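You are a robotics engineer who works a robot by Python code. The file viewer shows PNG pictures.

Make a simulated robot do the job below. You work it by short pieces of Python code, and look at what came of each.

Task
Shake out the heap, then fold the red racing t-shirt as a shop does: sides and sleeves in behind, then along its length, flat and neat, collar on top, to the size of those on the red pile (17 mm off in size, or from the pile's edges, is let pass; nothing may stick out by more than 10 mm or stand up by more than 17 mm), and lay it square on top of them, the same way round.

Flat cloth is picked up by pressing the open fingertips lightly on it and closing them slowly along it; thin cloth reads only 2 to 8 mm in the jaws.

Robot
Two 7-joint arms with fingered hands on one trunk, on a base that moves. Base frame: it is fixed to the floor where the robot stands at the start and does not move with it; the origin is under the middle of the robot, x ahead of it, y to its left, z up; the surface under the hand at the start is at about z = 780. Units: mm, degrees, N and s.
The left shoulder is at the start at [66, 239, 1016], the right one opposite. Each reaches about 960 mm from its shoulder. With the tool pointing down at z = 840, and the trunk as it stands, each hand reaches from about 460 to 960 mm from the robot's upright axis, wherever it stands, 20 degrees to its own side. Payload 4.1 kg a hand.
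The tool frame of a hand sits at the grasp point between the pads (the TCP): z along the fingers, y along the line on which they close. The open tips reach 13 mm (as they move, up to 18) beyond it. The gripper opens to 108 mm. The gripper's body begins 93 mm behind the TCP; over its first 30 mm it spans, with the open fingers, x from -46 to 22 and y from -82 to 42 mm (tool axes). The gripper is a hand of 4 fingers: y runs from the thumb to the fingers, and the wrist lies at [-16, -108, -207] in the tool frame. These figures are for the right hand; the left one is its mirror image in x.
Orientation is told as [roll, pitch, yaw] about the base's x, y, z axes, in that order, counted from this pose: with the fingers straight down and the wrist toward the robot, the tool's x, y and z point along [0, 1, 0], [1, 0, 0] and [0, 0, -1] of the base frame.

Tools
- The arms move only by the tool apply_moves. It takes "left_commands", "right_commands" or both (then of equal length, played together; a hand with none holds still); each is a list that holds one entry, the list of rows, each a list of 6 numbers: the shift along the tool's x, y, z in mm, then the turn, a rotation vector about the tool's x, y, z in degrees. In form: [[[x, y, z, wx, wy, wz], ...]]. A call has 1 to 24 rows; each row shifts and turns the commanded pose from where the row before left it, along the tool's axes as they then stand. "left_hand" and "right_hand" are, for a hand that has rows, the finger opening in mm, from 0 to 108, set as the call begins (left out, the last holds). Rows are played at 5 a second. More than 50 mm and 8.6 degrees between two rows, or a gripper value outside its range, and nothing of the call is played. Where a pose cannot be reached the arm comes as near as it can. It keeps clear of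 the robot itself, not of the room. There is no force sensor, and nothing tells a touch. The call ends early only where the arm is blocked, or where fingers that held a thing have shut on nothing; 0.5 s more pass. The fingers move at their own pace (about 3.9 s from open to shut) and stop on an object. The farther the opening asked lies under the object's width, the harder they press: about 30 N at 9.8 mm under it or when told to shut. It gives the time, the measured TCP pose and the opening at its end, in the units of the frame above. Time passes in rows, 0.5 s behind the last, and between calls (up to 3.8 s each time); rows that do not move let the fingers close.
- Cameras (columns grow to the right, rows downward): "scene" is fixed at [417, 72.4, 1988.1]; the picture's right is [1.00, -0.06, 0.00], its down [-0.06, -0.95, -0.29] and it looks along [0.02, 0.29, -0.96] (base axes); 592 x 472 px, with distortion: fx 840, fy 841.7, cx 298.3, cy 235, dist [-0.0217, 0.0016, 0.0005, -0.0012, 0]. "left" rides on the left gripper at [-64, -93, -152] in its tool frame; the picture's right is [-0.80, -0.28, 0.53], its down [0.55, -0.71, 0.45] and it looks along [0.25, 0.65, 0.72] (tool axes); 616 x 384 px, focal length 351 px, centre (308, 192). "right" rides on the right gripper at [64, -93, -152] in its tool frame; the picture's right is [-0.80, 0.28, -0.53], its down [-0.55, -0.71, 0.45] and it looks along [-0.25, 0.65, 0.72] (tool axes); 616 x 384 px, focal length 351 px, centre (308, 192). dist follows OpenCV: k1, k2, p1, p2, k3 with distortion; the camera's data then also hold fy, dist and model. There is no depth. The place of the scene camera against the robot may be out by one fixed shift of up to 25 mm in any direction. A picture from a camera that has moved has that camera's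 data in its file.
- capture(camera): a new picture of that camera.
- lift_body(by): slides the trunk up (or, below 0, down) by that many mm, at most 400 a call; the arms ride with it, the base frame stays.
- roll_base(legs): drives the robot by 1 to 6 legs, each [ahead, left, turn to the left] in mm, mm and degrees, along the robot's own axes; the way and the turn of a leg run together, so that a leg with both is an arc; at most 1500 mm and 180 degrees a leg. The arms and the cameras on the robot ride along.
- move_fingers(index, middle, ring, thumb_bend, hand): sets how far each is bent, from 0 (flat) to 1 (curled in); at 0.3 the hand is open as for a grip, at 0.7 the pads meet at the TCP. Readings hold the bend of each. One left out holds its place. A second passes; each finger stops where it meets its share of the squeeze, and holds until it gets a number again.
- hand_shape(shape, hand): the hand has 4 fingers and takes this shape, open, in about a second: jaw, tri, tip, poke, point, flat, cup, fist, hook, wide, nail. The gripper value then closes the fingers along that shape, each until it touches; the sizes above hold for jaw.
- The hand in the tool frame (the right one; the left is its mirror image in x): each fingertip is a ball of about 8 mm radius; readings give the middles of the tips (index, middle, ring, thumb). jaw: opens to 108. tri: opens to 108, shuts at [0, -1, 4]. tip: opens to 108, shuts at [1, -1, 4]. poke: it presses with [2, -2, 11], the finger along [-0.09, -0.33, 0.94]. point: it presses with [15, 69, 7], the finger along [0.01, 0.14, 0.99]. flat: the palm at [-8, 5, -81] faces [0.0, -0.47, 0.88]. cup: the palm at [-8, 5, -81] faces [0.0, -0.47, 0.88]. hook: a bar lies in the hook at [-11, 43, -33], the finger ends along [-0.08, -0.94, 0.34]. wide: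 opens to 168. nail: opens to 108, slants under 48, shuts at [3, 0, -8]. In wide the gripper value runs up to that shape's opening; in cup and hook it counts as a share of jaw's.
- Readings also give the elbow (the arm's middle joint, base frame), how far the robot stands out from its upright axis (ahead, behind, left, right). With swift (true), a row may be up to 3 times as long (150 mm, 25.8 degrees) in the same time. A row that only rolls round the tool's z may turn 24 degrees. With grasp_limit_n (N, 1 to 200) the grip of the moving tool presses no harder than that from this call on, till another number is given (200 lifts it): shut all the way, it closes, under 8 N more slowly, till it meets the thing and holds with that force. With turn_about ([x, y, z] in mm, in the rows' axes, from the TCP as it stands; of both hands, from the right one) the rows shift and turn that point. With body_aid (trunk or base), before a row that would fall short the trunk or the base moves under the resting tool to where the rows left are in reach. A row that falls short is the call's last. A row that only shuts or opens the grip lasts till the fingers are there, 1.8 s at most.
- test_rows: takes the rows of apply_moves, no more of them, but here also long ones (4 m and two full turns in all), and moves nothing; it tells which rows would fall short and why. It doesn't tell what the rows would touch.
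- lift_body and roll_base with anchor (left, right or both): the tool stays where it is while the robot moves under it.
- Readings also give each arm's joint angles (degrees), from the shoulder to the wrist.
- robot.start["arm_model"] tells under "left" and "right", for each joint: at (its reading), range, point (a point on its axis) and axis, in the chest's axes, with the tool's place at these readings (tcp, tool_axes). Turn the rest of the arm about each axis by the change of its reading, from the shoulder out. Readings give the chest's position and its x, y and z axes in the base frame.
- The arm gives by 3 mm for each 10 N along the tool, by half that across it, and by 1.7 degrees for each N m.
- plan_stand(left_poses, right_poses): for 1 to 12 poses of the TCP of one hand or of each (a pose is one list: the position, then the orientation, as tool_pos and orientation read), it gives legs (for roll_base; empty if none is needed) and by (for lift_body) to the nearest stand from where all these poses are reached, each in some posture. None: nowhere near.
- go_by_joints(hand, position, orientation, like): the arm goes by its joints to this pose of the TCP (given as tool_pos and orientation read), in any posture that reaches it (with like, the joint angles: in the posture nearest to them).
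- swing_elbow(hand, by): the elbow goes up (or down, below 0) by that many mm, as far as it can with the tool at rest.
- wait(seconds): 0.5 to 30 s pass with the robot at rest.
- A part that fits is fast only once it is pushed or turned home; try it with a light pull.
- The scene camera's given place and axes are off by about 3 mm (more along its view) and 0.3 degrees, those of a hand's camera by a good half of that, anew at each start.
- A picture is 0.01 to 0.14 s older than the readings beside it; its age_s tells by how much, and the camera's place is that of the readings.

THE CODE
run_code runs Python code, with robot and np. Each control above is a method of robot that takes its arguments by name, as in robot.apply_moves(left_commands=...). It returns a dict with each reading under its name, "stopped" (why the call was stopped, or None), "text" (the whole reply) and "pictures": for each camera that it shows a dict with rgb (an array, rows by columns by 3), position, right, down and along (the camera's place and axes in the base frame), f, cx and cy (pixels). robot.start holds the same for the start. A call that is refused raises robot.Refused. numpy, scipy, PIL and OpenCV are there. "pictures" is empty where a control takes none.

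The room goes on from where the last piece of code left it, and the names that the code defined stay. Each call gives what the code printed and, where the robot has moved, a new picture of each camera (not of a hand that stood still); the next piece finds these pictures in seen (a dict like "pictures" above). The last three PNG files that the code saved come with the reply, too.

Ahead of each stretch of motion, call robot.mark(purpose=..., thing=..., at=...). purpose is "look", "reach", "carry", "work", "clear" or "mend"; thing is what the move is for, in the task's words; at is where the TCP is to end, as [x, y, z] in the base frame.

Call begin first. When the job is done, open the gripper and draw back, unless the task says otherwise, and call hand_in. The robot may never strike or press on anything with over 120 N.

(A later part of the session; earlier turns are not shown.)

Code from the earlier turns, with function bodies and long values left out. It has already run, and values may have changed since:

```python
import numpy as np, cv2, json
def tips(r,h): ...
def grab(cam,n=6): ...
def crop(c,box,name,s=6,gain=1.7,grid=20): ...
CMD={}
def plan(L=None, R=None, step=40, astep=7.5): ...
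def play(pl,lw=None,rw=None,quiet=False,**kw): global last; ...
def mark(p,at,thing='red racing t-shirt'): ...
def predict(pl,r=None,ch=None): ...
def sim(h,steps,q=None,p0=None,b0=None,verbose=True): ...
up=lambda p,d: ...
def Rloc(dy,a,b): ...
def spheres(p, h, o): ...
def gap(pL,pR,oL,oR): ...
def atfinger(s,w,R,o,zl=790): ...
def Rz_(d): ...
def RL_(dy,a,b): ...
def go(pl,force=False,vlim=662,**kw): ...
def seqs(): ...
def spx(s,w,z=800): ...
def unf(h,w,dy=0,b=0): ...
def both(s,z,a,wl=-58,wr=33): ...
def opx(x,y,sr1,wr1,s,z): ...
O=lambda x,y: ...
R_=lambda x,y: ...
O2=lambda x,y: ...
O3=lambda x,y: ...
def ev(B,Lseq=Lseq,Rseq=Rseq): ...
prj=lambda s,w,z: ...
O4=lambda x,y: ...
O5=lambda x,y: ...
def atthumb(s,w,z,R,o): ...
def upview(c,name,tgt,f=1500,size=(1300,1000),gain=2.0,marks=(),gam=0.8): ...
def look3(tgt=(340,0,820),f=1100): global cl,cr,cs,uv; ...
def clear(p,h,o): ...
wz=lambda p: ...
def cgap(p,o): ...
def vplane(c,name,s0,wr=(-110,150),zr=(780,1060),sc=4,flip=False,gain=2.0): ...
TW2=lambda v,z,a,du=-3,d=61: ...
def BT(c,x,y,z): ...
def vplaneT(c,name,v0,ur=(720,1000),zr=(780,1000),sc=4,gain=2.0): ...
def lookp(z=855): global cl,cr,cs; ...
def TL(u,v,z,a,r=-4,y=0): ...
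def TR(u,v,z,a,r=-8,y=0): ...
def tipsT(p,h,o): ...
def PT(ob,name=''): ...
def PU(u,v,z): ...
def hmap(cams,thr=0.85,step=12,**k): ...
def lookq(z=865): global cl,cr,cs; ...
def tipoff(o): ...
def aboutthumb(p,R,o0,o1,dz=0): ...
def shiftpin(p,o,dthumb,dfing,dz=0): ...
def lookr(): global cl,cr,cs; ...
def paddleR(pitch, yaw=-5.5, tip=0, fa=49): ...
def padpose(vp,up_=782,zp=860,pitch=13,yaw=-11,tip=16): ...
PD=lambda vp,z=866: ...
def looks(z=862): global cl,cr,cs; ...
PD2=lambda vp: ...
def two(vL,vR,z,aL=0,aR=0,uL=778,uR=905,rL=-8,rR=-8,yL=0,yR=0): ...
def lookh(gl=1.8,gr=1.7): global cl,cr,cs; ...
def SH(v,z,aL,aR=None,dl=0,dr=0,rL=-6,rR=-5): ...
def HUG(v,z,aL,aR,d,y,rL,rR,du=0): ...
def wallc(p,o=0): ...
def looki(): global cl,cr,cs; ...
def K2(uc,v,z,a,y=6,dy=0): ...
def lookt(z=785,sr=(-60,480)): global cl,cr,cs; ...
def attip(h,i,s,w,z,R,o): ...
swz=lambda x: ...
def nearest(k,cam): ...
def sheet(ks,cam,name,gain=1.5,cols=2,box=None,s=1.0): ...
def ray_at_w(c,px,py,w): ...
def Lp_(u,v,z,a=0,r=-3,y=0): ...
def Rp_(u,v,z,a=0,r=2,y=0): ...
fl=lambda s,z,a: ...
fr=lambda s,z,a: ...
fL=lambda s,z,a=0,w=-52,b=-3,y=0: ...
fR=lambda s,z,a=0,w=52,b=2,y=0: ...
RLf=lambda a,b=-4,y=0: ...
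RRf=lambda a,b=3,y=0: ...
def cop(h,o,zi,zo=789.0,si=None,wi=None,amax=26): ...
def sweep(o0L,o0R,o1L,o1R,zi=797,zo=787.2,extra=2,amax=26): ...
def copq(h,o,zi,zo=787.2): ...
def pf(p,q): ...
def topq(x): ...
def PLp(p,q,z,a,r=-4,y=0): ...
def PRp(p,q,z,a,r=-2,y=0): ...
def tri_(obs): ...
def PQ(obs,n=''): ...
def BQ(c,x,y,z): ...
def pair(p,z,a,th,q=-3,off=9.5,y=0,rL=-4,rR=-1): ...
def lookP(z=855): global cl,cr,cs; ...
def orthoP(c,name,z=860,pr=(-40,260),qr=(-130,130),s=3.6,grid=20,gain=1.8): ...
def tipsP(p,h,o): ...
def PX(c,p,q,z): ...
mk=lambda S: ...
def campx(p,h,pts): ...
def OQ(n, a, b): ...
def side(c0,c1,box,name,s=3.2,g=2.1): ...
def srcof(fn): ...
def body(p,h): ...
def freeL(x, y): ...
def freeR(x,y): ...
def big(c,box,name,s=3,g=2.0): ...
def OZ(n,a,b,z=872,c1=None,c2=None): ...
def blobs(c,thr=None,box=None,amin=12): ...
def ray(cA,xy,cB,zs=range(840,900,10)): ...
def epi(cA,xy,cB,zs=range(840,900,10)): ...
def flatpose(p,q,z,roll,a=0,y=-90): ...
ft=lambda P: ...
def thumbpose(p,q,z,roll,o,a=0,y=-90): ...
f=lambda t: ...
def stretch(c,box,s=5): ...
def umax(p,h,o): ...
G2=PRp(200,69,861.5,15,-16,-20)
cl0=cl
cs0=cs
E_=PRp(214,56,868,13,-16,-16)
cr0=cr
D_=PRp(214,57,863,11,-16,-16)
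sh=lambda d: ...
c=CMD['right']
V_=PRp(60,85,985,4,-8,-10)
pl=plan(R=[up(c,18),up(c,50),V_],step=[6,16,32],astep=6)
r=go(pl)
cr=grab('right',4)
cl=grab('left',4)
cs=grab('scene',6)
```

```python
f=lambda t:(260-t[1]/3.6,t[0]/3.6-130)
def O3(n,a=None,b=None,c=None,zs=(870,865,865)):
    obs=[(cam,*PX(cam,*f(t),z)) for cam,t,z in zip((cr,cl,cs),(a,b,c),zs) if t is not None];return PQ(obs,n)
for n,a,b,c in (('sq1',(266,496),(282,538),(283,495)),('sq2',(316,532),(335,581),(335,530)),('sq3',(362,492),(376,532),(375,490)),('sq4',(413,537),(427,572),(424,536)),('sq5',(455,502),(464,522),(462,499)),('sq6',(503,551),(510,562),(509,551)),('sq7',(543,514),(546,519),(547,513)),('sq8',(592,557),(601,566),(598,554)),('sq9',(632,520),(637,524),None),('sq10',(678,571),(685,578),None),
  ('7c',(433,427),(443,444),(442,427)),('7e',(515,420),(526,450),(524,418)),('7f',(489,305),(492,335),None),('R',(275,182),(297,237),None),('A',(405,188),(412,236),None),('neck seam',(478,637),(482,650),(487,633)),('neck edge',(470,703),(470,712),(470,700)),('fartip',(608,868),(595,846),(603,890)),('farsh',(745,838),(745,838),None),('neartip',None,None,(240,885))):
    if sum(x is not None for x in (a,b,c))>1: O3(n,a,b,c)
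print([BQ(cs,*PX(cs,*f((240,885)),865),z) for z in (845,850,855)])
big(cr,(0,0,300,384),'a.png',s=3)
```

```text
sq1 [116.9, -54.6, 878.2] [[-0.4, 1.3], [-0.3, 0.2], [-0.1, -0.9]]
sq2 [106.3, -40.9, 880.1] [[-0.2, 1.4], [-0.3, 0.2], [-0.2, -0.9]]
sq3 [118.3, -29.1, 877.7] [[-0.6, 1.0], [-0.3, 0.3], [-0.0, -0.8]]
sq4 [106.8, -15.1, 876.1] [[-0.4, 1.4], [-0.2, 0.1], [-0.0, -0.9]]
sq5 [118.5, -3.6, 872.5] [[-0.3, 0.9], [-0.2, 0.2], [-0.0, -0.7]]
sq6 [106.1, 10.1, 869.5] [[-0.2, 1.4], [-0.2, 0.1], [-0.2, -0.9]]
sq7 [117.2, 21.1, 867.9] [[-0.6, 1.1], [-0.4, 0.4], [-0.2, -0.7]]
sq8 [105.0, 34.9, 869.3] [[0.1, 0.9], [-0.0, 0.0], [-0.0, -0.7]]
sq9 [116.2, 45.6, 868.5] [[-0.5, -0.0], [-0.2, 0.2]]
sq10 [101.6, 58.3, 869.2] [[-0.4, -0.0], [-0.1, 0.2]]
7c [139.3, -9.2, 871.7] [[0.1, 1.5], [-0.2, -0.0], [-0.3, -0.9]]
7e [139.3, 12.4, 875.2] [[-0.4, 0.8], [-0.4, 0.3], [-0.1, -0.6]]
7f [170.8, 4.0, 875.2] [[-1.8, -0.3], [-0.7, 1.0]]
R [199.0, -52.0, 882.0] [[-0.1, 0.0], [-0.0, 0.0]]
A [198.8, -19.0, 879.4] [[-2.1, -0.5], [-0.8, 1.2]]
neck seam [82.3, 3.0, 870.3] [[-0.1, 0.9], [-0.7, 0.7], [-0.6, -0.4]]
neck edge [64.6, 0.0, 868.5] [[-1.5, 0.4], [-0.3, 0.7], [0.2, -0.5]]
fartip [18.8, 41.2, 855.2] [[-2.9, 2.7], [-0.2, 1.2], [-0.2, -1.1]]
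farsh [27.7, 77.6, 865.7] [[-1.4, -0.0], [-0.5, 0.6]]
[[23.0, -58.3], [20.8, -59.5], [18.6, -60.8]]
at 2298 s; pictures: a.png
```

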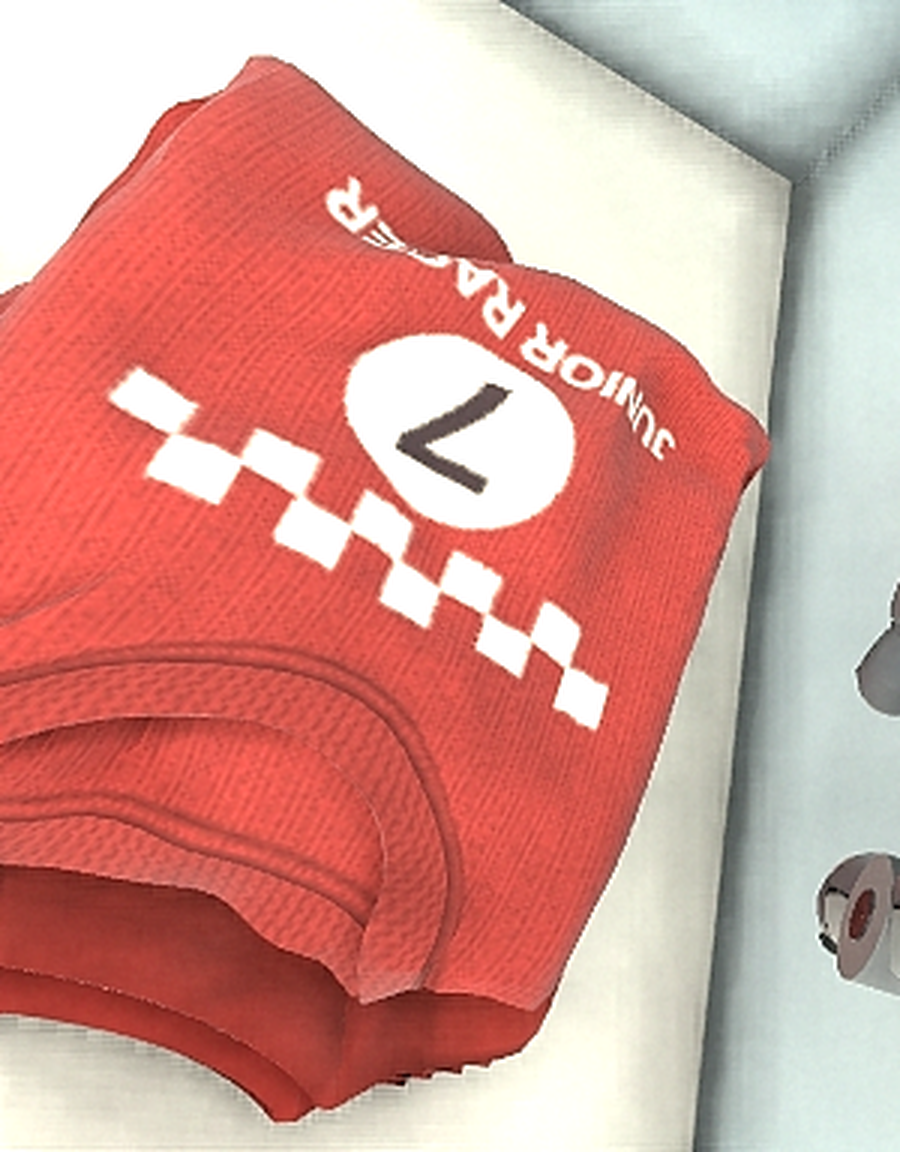

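```python
G_=PRp(46,-3,862,2,0,-88)
print(tipsP(G_,'right',86),body(G_,'right'),gap(CMD['left'],up(G_,60),40,86))
pl=plan(R=[PRp(48,25,950,2,-6,-55),up(G_,40),up(G_,12),G_],step=[25,20,12,4],astep=7);predict(pl)
mark('reach',G_)
cs0=cs;cl0=cl
r=go(pl,rw=86)
print(r['right_fingertips'],[topq(x) for x in tips(r,'right')])
cr=grab('right',4);cl=grab('left',4);cs=grab('scene',6)
big(cr,(0,60,420,384),'a.png',s=3);side(cl0,cl,(80,0,330,150),'b.png',s=3,g=2.4)
```

```text
[[57, 47, 858], [38, 48, 859], [20, 49, 863], [39, -53, 860]] {'wrist': [33, -112, 1069], 'cam': [112, -99, 1011], 'palm': [41, 2, 943]} (128, 5, 33)
right q [ 82.  33. -93.  91.  49. -80. 110.] elbow [ 649.   43. 1156.] vmax 43.0 zmin 1156.0 err 0.0
t=2303.1 stopped=None
 left: uvz=[ 828.3  668.3 1098.7] rpy_t=[  7.7  46.7 -97.8] w=39.2 q=[103.0, 34.5, -98.5, 31.6, -71.4, 86.0, 76.9] el=[ 470.  627. 1298.]
 right: uvz=[838.  355.2 863.7] rpy_t=[-1.8 -0.2 -9.1] w=89.6 q=[85.3, 33.8, -97.7, 92.4, 51.9, -77.2, 112.5] el=[ 647.   44. 1181.]
 base uv=[110. 224.] hd=16.2 chest z=1171.1
 err {'right': [-0.3, -1.5, 1.7]}
[[8.2, 50.0, 5.5], [-8.9, 50.1, 4.2], [-27.4, 51.2, 0.7], [-5.9, -49.8, 2.7]] [[54.2, 46.7, 858.1], [37.1, 47.3, 860.0], [18.8, 49.0, 864.0], [36.9, -52.6, 861.0]]
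at 2303 s; pictures: scene, right, a.png, b.png
```

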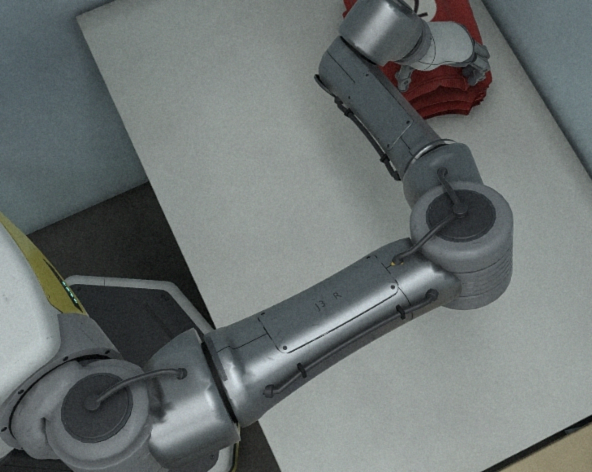

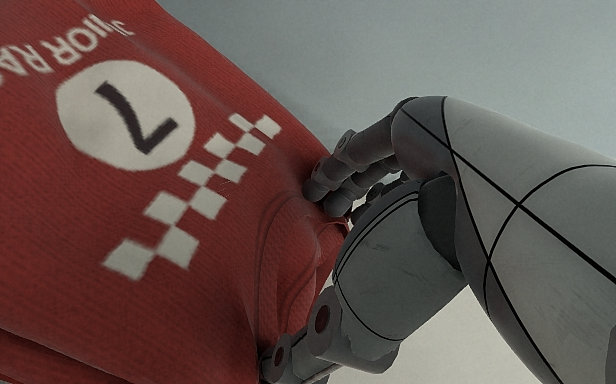

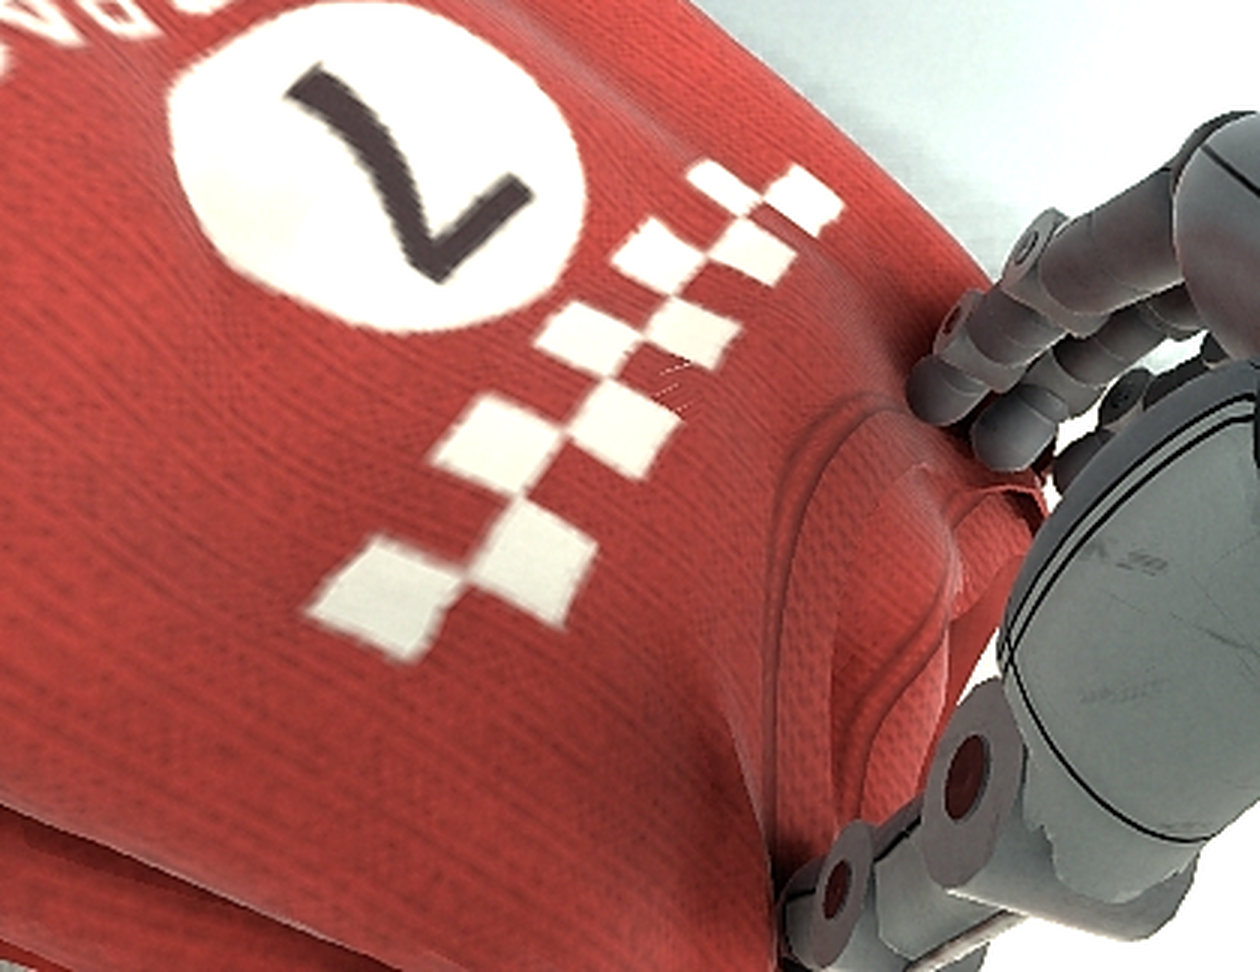

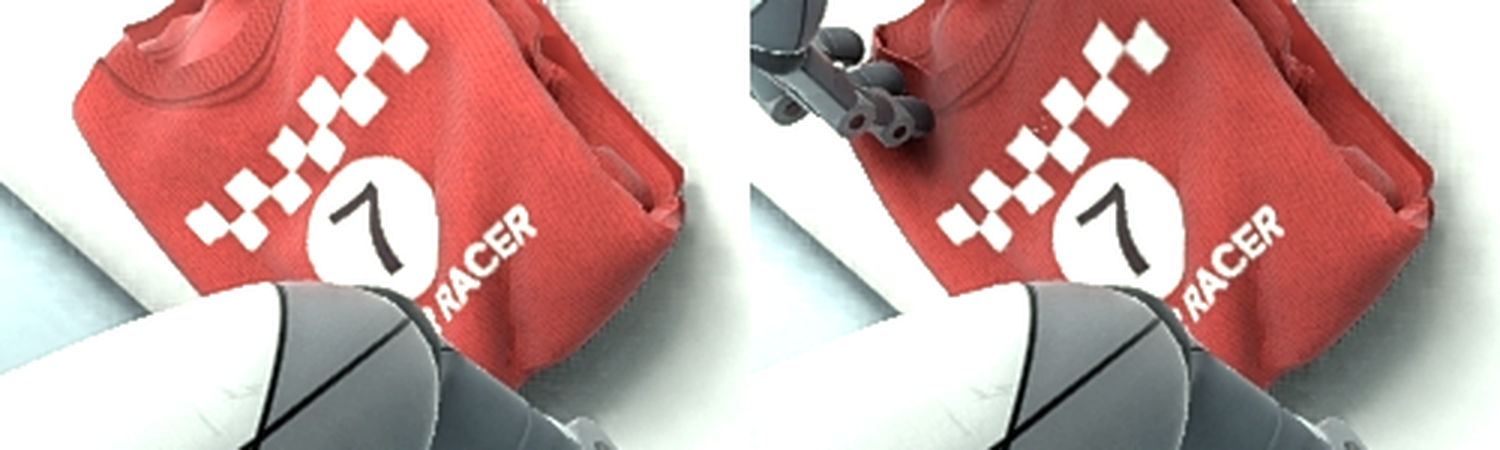

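```python
G2=PRp(46,-3,859.5,2,-1.5,-88);E_=PRp(32,-2,859,2,-1.5,-88)
pl=plan(R=[G2,E_],step=[1.5,3],astep=2)
mark('work',E_)
cr0=cr;cl1=cl;cs1=cs
r=go(pl)
print(r['right_fingertips'],[topq(x) for x in tips(r,'right')])
cr=grab('right',4);cl=grab('left',4);cs=grab('scene',6)
side(cr0,cr,(40,60,400,384),'a.png',s=2,g=2);side(cl1,cl,(80,0,330,150),'b.png',s=3,g=2.4);side(cs1,cs,(340,0,510,140),'c.png',s=4.2,g=1.7)
```

```text
t=2304.9 stopped=None
 left: uvz=[ 828.3  668.3 1098.7] rpy_t=[  7.7  46.7 -97.8] w=39.2 q=[103.0, 34.5, -98.5, 31.6, -71.4, 86.0, 76.9] el=[ 470.  627. 1298.]
 right: uvz=[835.9 340.8 860.1] rpy_t=[-1.8 -1.7 -9.1] w=66.2 q=[84.4, 35.7, -98.3, 95.2, 49.1, -77.8, 114.2] el=[ 647.   31. 1178.]
 base uv=[110. 224.] hd=16.2 chest z=1171.1
 err {'right': [-0.7, -2.0, 1.1]}
[[8.1, 40.4, 4.6], [-8.5, 39.7, 4.5], [-27.6, 35.2, -0.3], [-3.7, -40.1, 2.7]] [[39.2, 37.9, 856.4], [22.6, 37.8, 857.0], [3.5, 33.7, 862.3], [24.8, -42.2, 856.3]]
at 2305 s; pictures: scene, right, a.png, b.png, c.png
```

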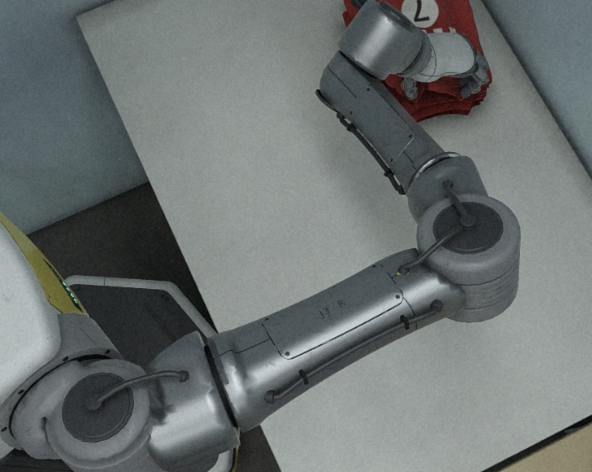

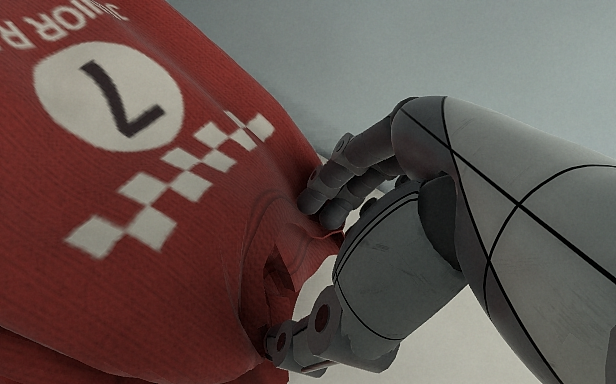

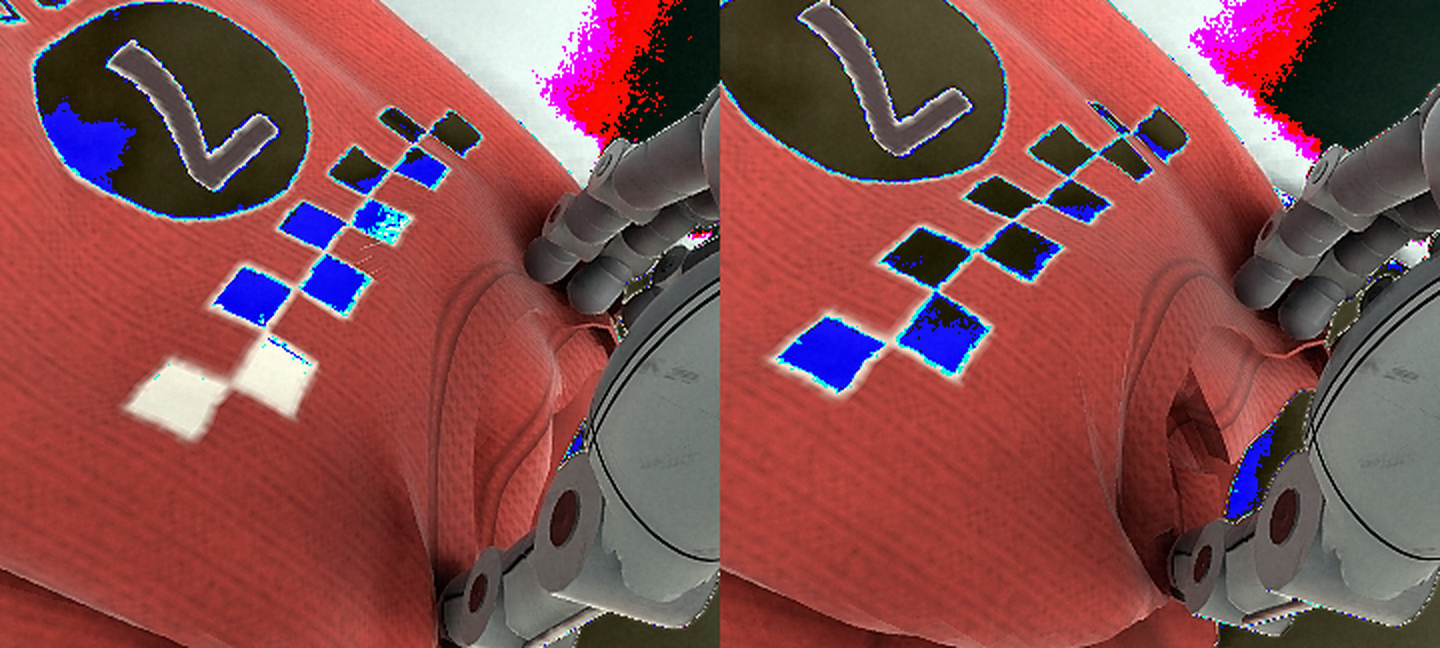

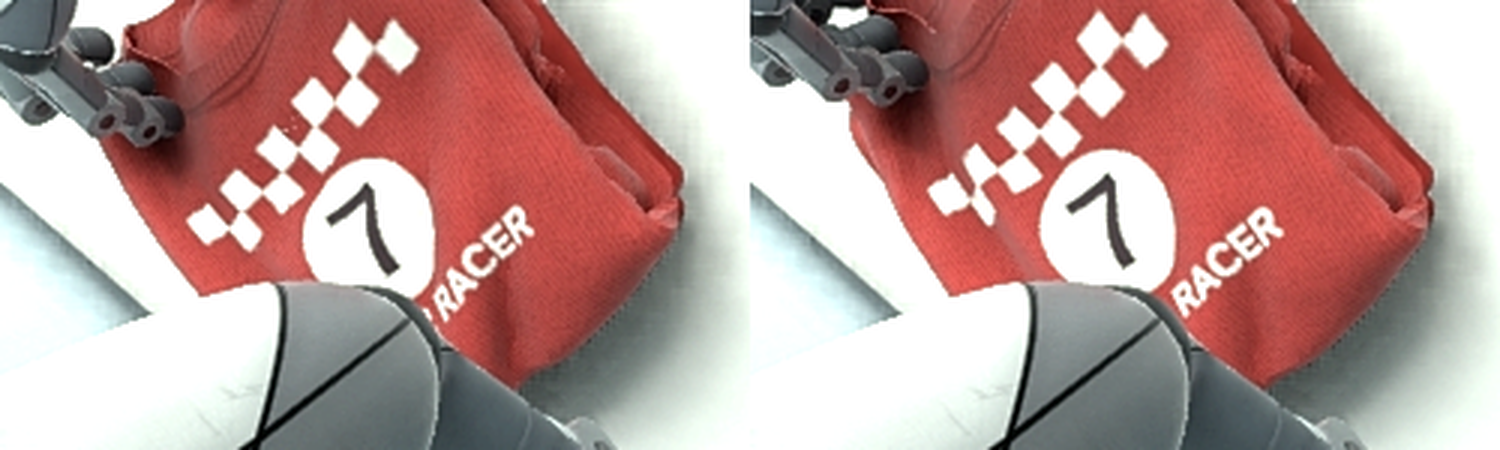

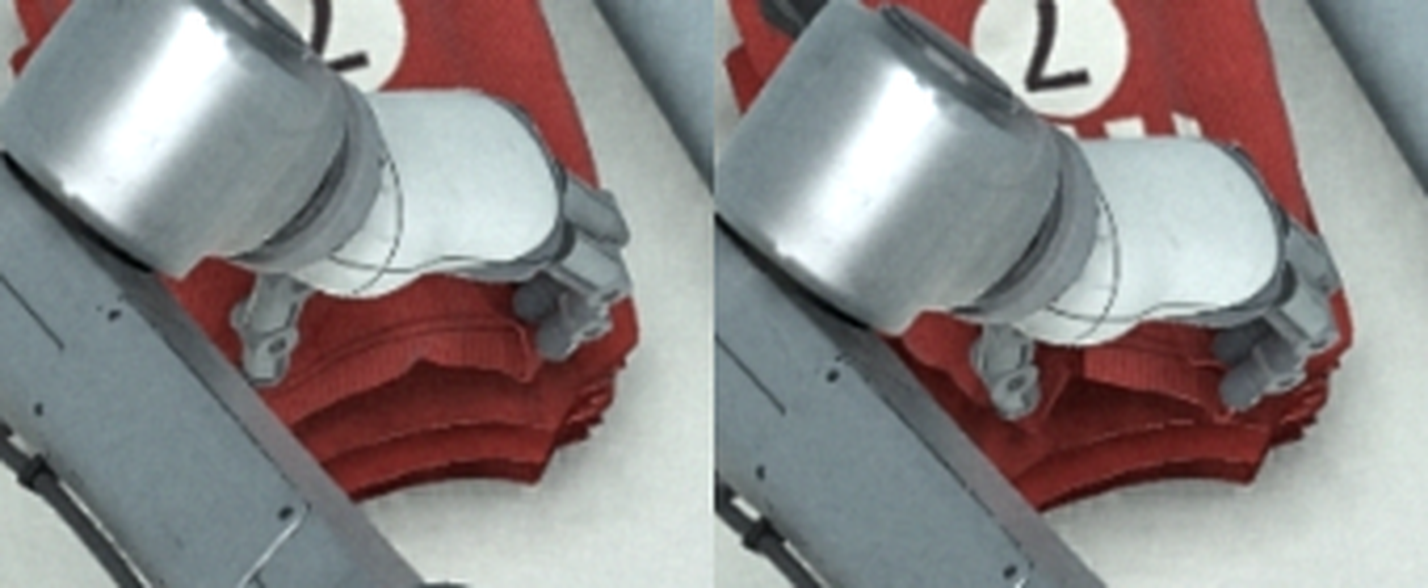

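```python
c=CMD['right']
mark('mend',c)
r=play({'right':[c]*4},rw=96,quiet=True)
print(r['right_gripper_width'],[topq(x) for x in tips(r,'right')])
mark('clear',PRp(-10,0,965,2,-5,-70))
V_=PRp(20,-120,965,0,-15,-70)
pl=plan(R=[up(c,8),up(c,24),PRp(25,-20,935,2,-5,-82),V_],step=[8,16,25,30],astep=6);predict(pl)
print(campx(V_,'right',[(220,90,865),(228,-90,865),(20,80,860),(15,-55,855),(120,-95,855)]))
r=go(pl)
cr=grab('right',4);cl=grab('left',4);cs=grab('scene',6)
big(cr,(0,0,420,384),'a.png',s=2.8);orthoP(cl,'b.png',z=865,gain=2.4);orthoP(cs,'c.png',z=858)
```

```text
89.6 [[39.1, 46.8, 856.2], [20.9, 48.6, 858.3], [4.6, 47.7, 862.0], [23.8, -45.0, 855.2]]
right q [  92.   42. -100.  126.   36.  -90.  119.] elbow [ 647.    4. 1237.] vmax 34.0 zmin 1179.0 err 0.0
[(208, 90), (51, 105), (316, 219), (258, 291), (137, 220)]
t=2309.6 stopped=None
 left: uvz=[ 828.1  668.2 1098.9] rpy_t=[  7.7  46.7 -97.8] w=39.2 q=[103.0, 34.4, -98.5, 31.2, -71.4, 86.1, 76.7] el=[ 471.  626. 1297.]
 right: uvz=[717.9 352.7 966.6] rpy_t=[ -2.2 -15.2   8.8] w=95.0 q=[92.4, 42.3, -99.8, 126.6, 35.4, -90.6, 120.3] el=[ 643.    3. 1241.]
 base uv=[110. 224.] hd=16.2 chest z=1170.5
 err {'right': [-0.6, -0.9, 1.6]}
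at 2310 s; pictures: scene, right, a.png, b.png, c.png
```

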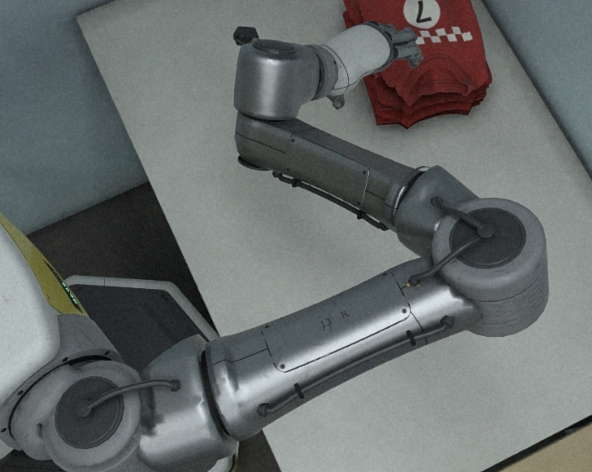

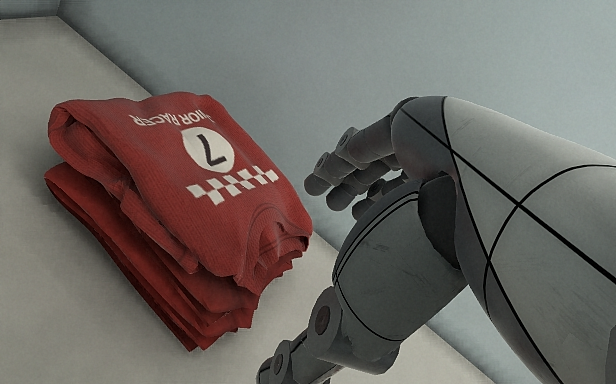

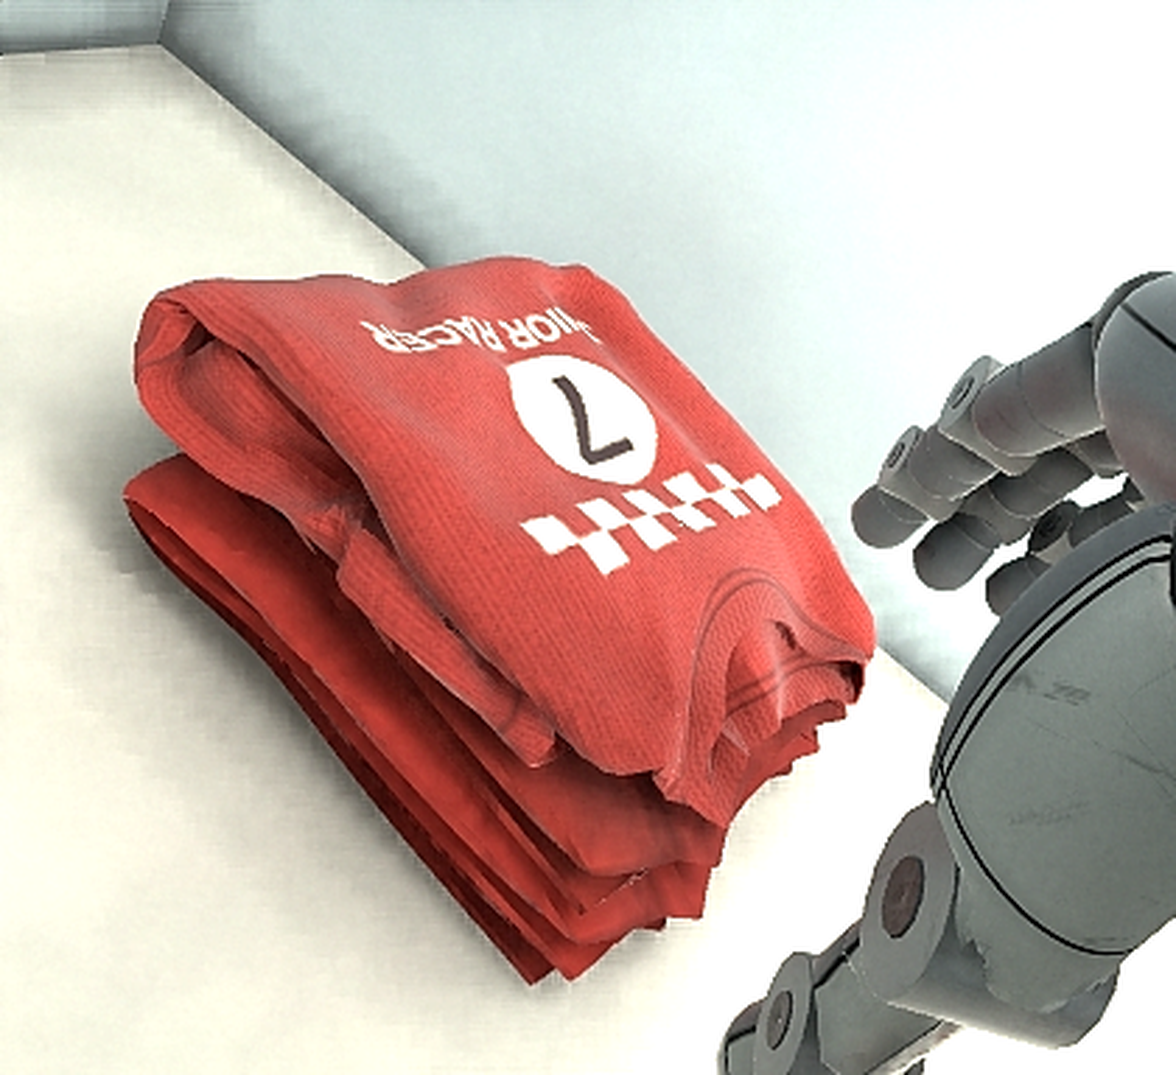

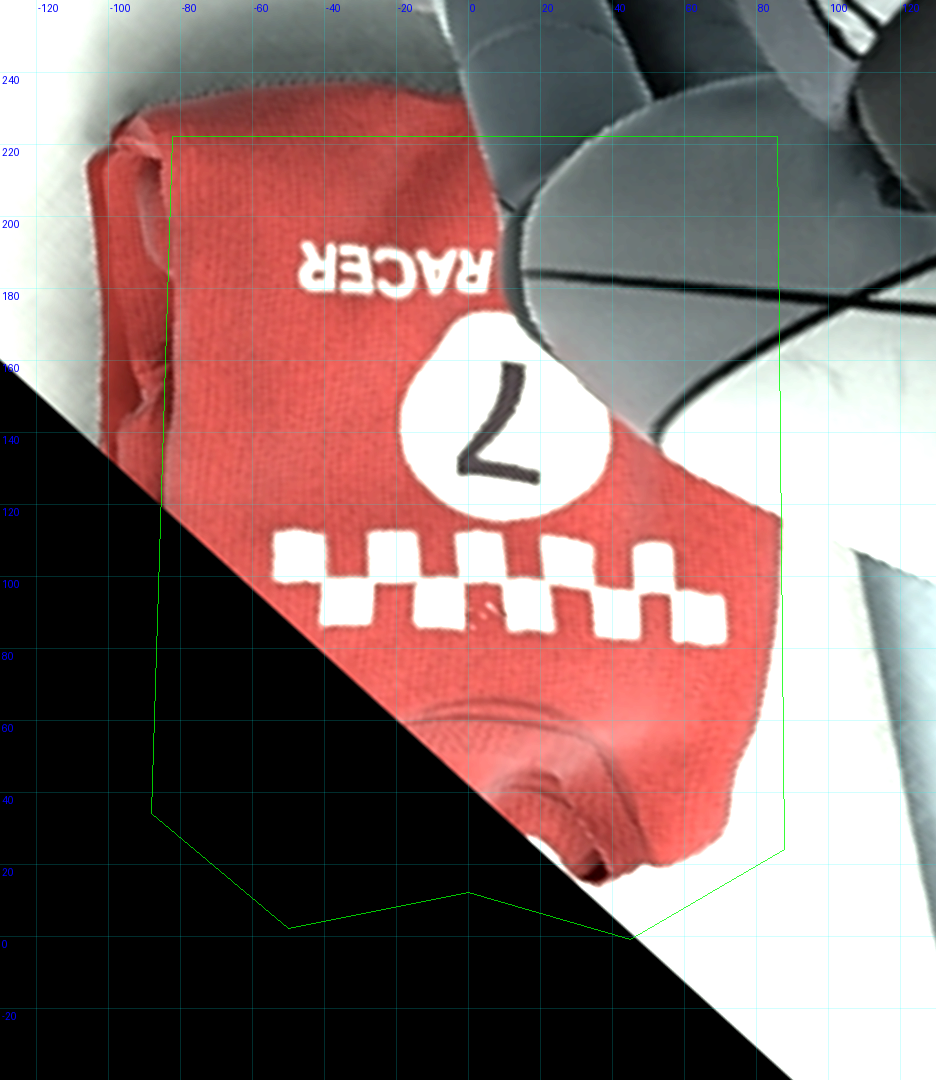

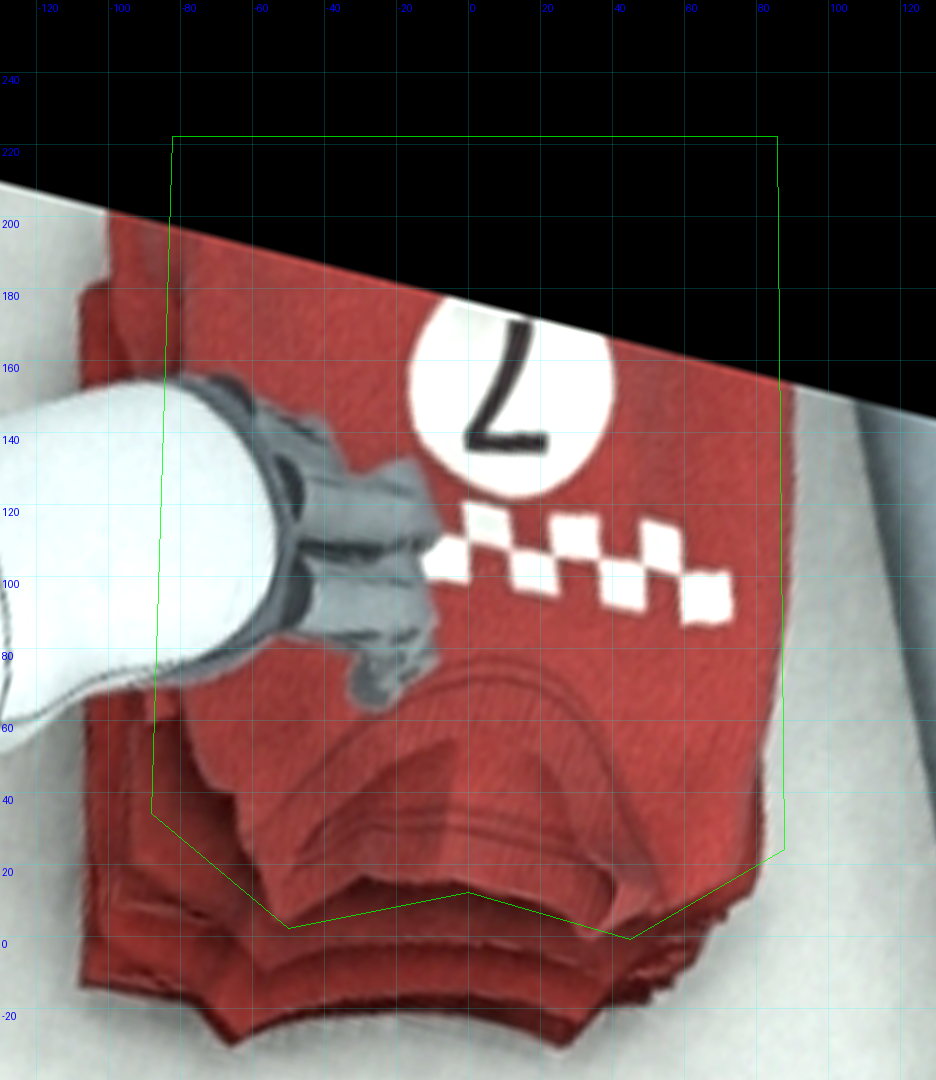

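```python
crD=cr;clD=cl
crop(cr,(35,75,325,305),'a.png',s=4.6,gain=2.0,grid=10);crop(cl,(90,0,320,135),'b.png',s=5.8,gain=2.4,grid=10)
L_=lambda t:PX(cl,*f(t),865)
for n,a,b in (('sq1',(299,556),(196.5,191)),('sq2',(347,602),(215.5,197.5)),('sq3',(393,553),(215,183.5)),('sq4',(440,603),(232,189)),('sq5',(479,553),(230,178)),('sq7',(567,560),(244,174)),('sq10',(698,618),(272,176)),('7c',(459,472),(210,165)),('7e',(538,484),(225,161)),('7f',(515,363),(198,135)),('R',(303,242),(129,114.5))):
    PQ([(cl,*L_(a)),(cr,*b)],n)
```

```text
sq1 [110.9, -49.4, 877.5] [[-1.1, -0.1], [-1.5, 0.1]]
sq2 [97.9, -36.3, 876.2] [[-0.9, -0.1], [-1.1, 0.1]]
sq3 [110.0, -23.0, 874.7] [[-1.3, -0.2], [-1.6, 0.1]]
sq4 [97.2, -10.9, 875.2] [[-0.8, -0.1], [-1.0, 0.1]]
sq5 [108.7, 1.4, 872.1] [[-1.3, -0.2], [-1.5, 0.1]]
sq7 [105.9, 26.2, 869.7] [[-0.9, -0.2], [-1.0, 0.1]]
sq10 [88.6, 63.4, 868.2] [[-1.4, -0.3], [-1.4, 0.1]]
7c [130.2, -3.5, 869.6] [[-0.8, -0.1], [-1.0, 0.1]]
7e [127.2, 17.8, 870.0] [[-0.6, -0.1], [-0.8, 0.0]]
7f [162.1, 9.7, 874.2] [[-0.5, -0.0], [-0.6, 0.0]]
R [196.4, -49.1, 880.8] [[-1.1, 0.0], [-1.7, -0.1]]
at 2310 s; pictures: a.png, b.png
```

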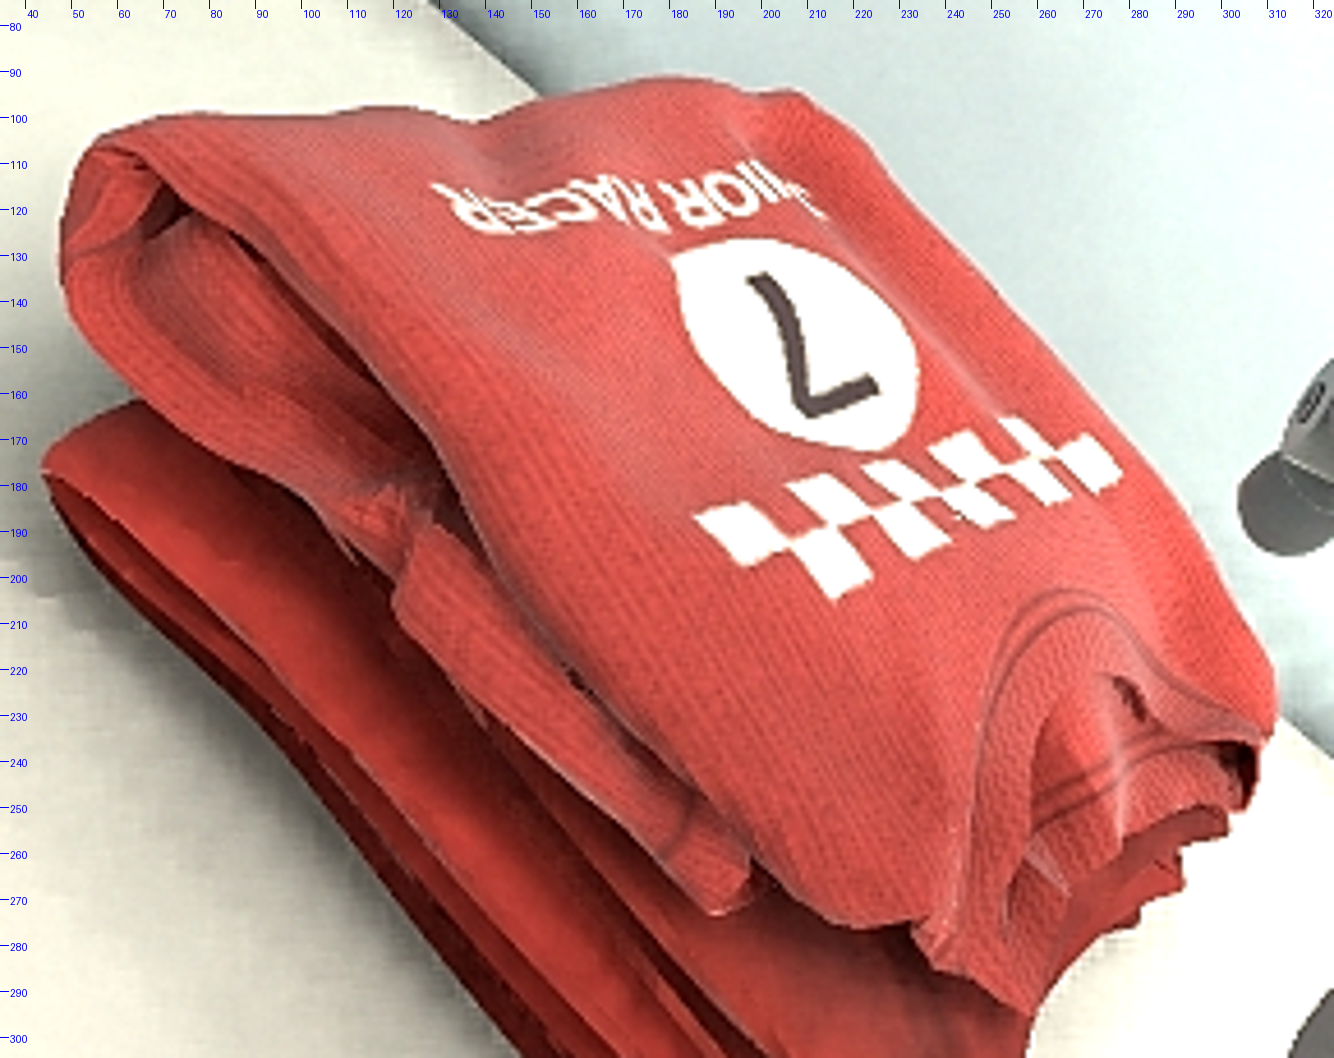

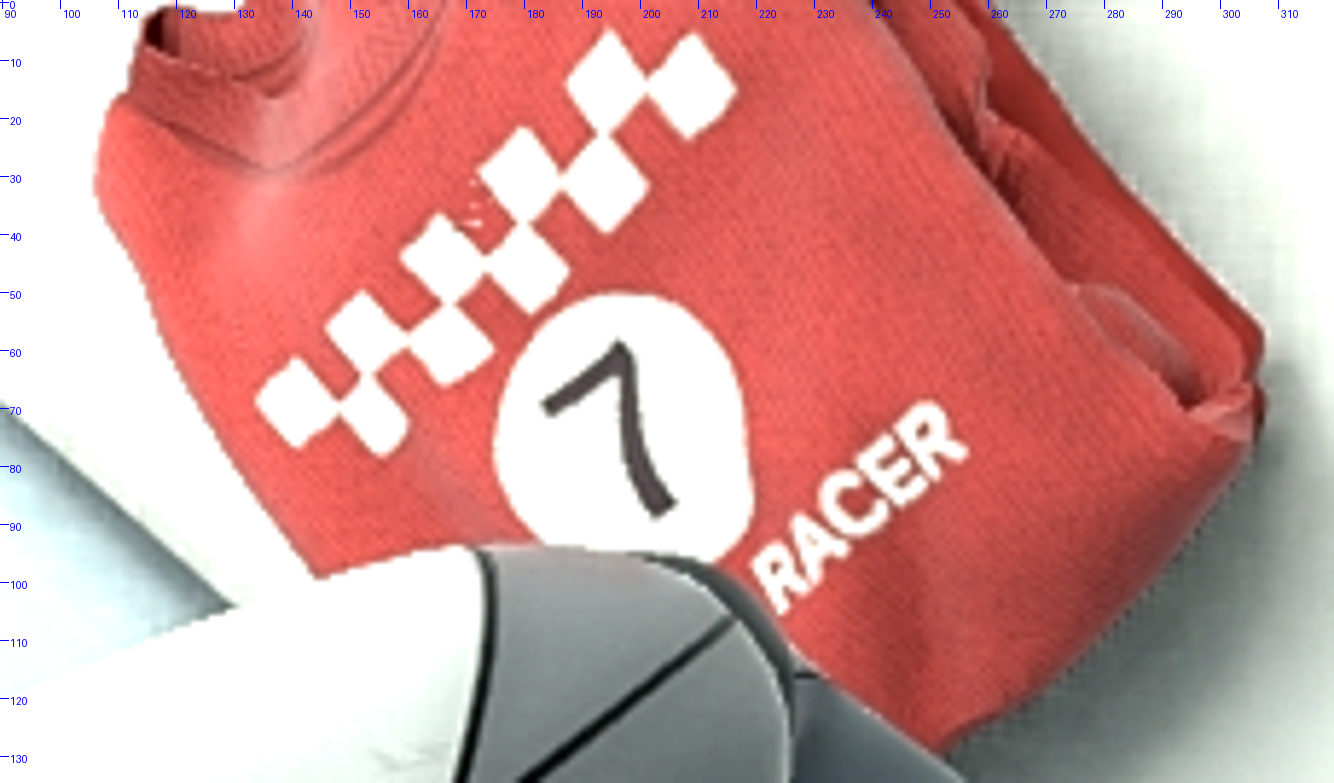

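```python
PQ([(cr,68,113),(cl,294,70)],'crease');PQ([(cr,50,130),(cl,304,66)],'rim corner');PQ([(cr,56,107),(cl,303,75)],'top corner');PQ([(cr,120,203),(cl,259,10)],'flap kink');PQ([(cr,110,186),(cl,260,20)],'kink2');PQ([(cr,44,178),(cl,307,57)],'pile corner')
def onq(c,x,y,qv):
    zs=np.arange(820,920,0.5);qq=np.array([BQ(c,x,y,z) for z in zs]);i=np.abs(qq[:,1]-qv).argmin();return qq[i,0],qv,zs[i]
print([onq(cr,76,99,q) for q in (-80,-75,-70,-65)]);print([onq(cr,118,98,q) for q in (-40,-30,-20)]);print([onq(cr,180,91,q) for q in (20,35,50)]);print([onq(cr,207,94,q) for q in (70,80,86)])
for xy in ((90,123),(110,148),(130,171),(145,205)): print('edge lower',onq(cr,*xy,-82))
for xy in ((60,151),(80,171),(100,184),(125,213),(150,238),(185,270)): print('rim lower',onq(cr,*xy,-94))
for xy in ((302,61),(290,49),(275,35),(262,21),(257,3)): print('rim top view',BQ(cl,*xy,850))
```

```text
crease [215.8, -85.5, 870.6] [[-2.1, -0.1], [-1.1, 0.1]]
rim corner [216.4, -94.5, 853.6] [[-1.8, -0.1], [-0.9, 0.1]]
top corner [225.4, -88.9, 868.2] [[-3.7, -0.3], [-2.0, 0.2]]
flap kink [137.8, -93.3, 854.5] [[-0.3, 0.0], [-0.2, 0.0]]
kink2 [150.3, -90.7, 860.0] [[3.9, -0.2], [2.4, -0.1]]
pile corner [202.1, -98.7, 812.6] [[-1.1, 0.0], [-0.5, 0.1]]
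[(np.float64(217.5), -80, np.float64(882.5)), (np.float64(221.9), -75, np.float64(877.5)), (np.float64(226.6), -70, np.float64(872.0)), (np.float64(231.4), -65, np.float64(866.5))]
[(np.float64(217.4), -40, np.float64(877.5)), (np.float64(225.4), -30, np.float64(868.0)), (np.float64(233.0), -20, np.float64(859.0))]
[(np.float64(206.8), 20, np.float64(888.0)), (np.float64(215.1), 35, np.float64(878.0)), (np.float64(223.9), 50, np.float64(867.5))]
[(np.float64(206.1), 70, np.float64(877.5)), (np.float64(210.9), 80, np.float64(871.5)), (np.float64(214.0), 86, np.float64(867.5))]
edge lower (np.float64(197.1), -82, np.float64(878.0))
edge lower (np.float64(173.2), -82, np.float64(875.5))
edge lower (np.float64(150.2), -82, np.float64(874.0))
edge lower (np.float64(125.5), -82, np.float64(860.0))
rim lower (np.float64(200.8), -94, np.float64(846.0))
rim lower (np.float64(178.4), -94, np.float64(847.0))
rim lower (np.float64(158.7), -94, np.float64(854.0))
rim lower (np.float64(129.7), -94, np.float64(852.0))
rim lower (np.float64(102.3), -94, np.float64(853.5))
rim lower (np.float64(66.0), -94, np.float64(857.5))
rim top view [210.5, -96.6]
rim top view [191.4, -94.0]
rim top view [168.4, -90.1]
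rim top view [147.1, -88.0]
rim top view [129.2, -95.7]
at 2310 s; pictures: none, as the robot has not moved
```

```python
P1=flatpose(188,-75,935,-20);P2=flatpose(188,-50,868,-22)
print(ft(P1),ft(P2),body(P2,'right'),gap(CMD['left'],P1,40,108))
sim('right',[(P1,None),(P2,None)])
mark('reach',P2)
pl=plan(R=[PRp(110,-165,935,0,-18,-82),P1],step=30,astep=6);predict(pl)
r=go(pl,quiet=True)
r=robot.hand_shape(shape='flat',hand='right');last=r
cr=grab('right',4);cl=grab('left',4)
r=robot.wait(seconds=0.5) if False else r
print(r['right_fingertips'])
crE=cr
crop(cr,(170,0,420,230),'a.png',s=4.4,gain=2.0,grid=10)
```

```text
[[212, -88, 939], [188, -75, 935], [164, -86, 936], [213, -136, 925]] [[212, -63, 872], [188, -50, 868], [164, -60, 868], [213, -110, 856]] {'wrist': [173, -325, 959], 'cam': [256, -292, 919], 'palm': [188, -174, 884]} (142, 3, 5)
  r [698. 543. 878.] q [ 88.   5. -99.  85.  41. -99. 134.] el [ 585.  227. 1140.] vmax 227 marg 16 err 0.0
  r [725. 538. 808.] q [  82.    1. -106.   75.   36.  -92.  136.] el [ 573.  231. 1096.] vmax 231 marg 19 err 0.0
right q [  89.    4. -100.   85.   41.  -99.  135.] elbow [ 587.  228. 1141.] vmax 228.0 zmin 1141.0 err 0.0
[[12.3, 102.9, -24.9], [-10.8, 109.2, -16.3], [-33.8, 99.8, -19.8], [13.5, 49.0, -24.7]]
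at 2313 s; pictures: scene, right, a.png
```

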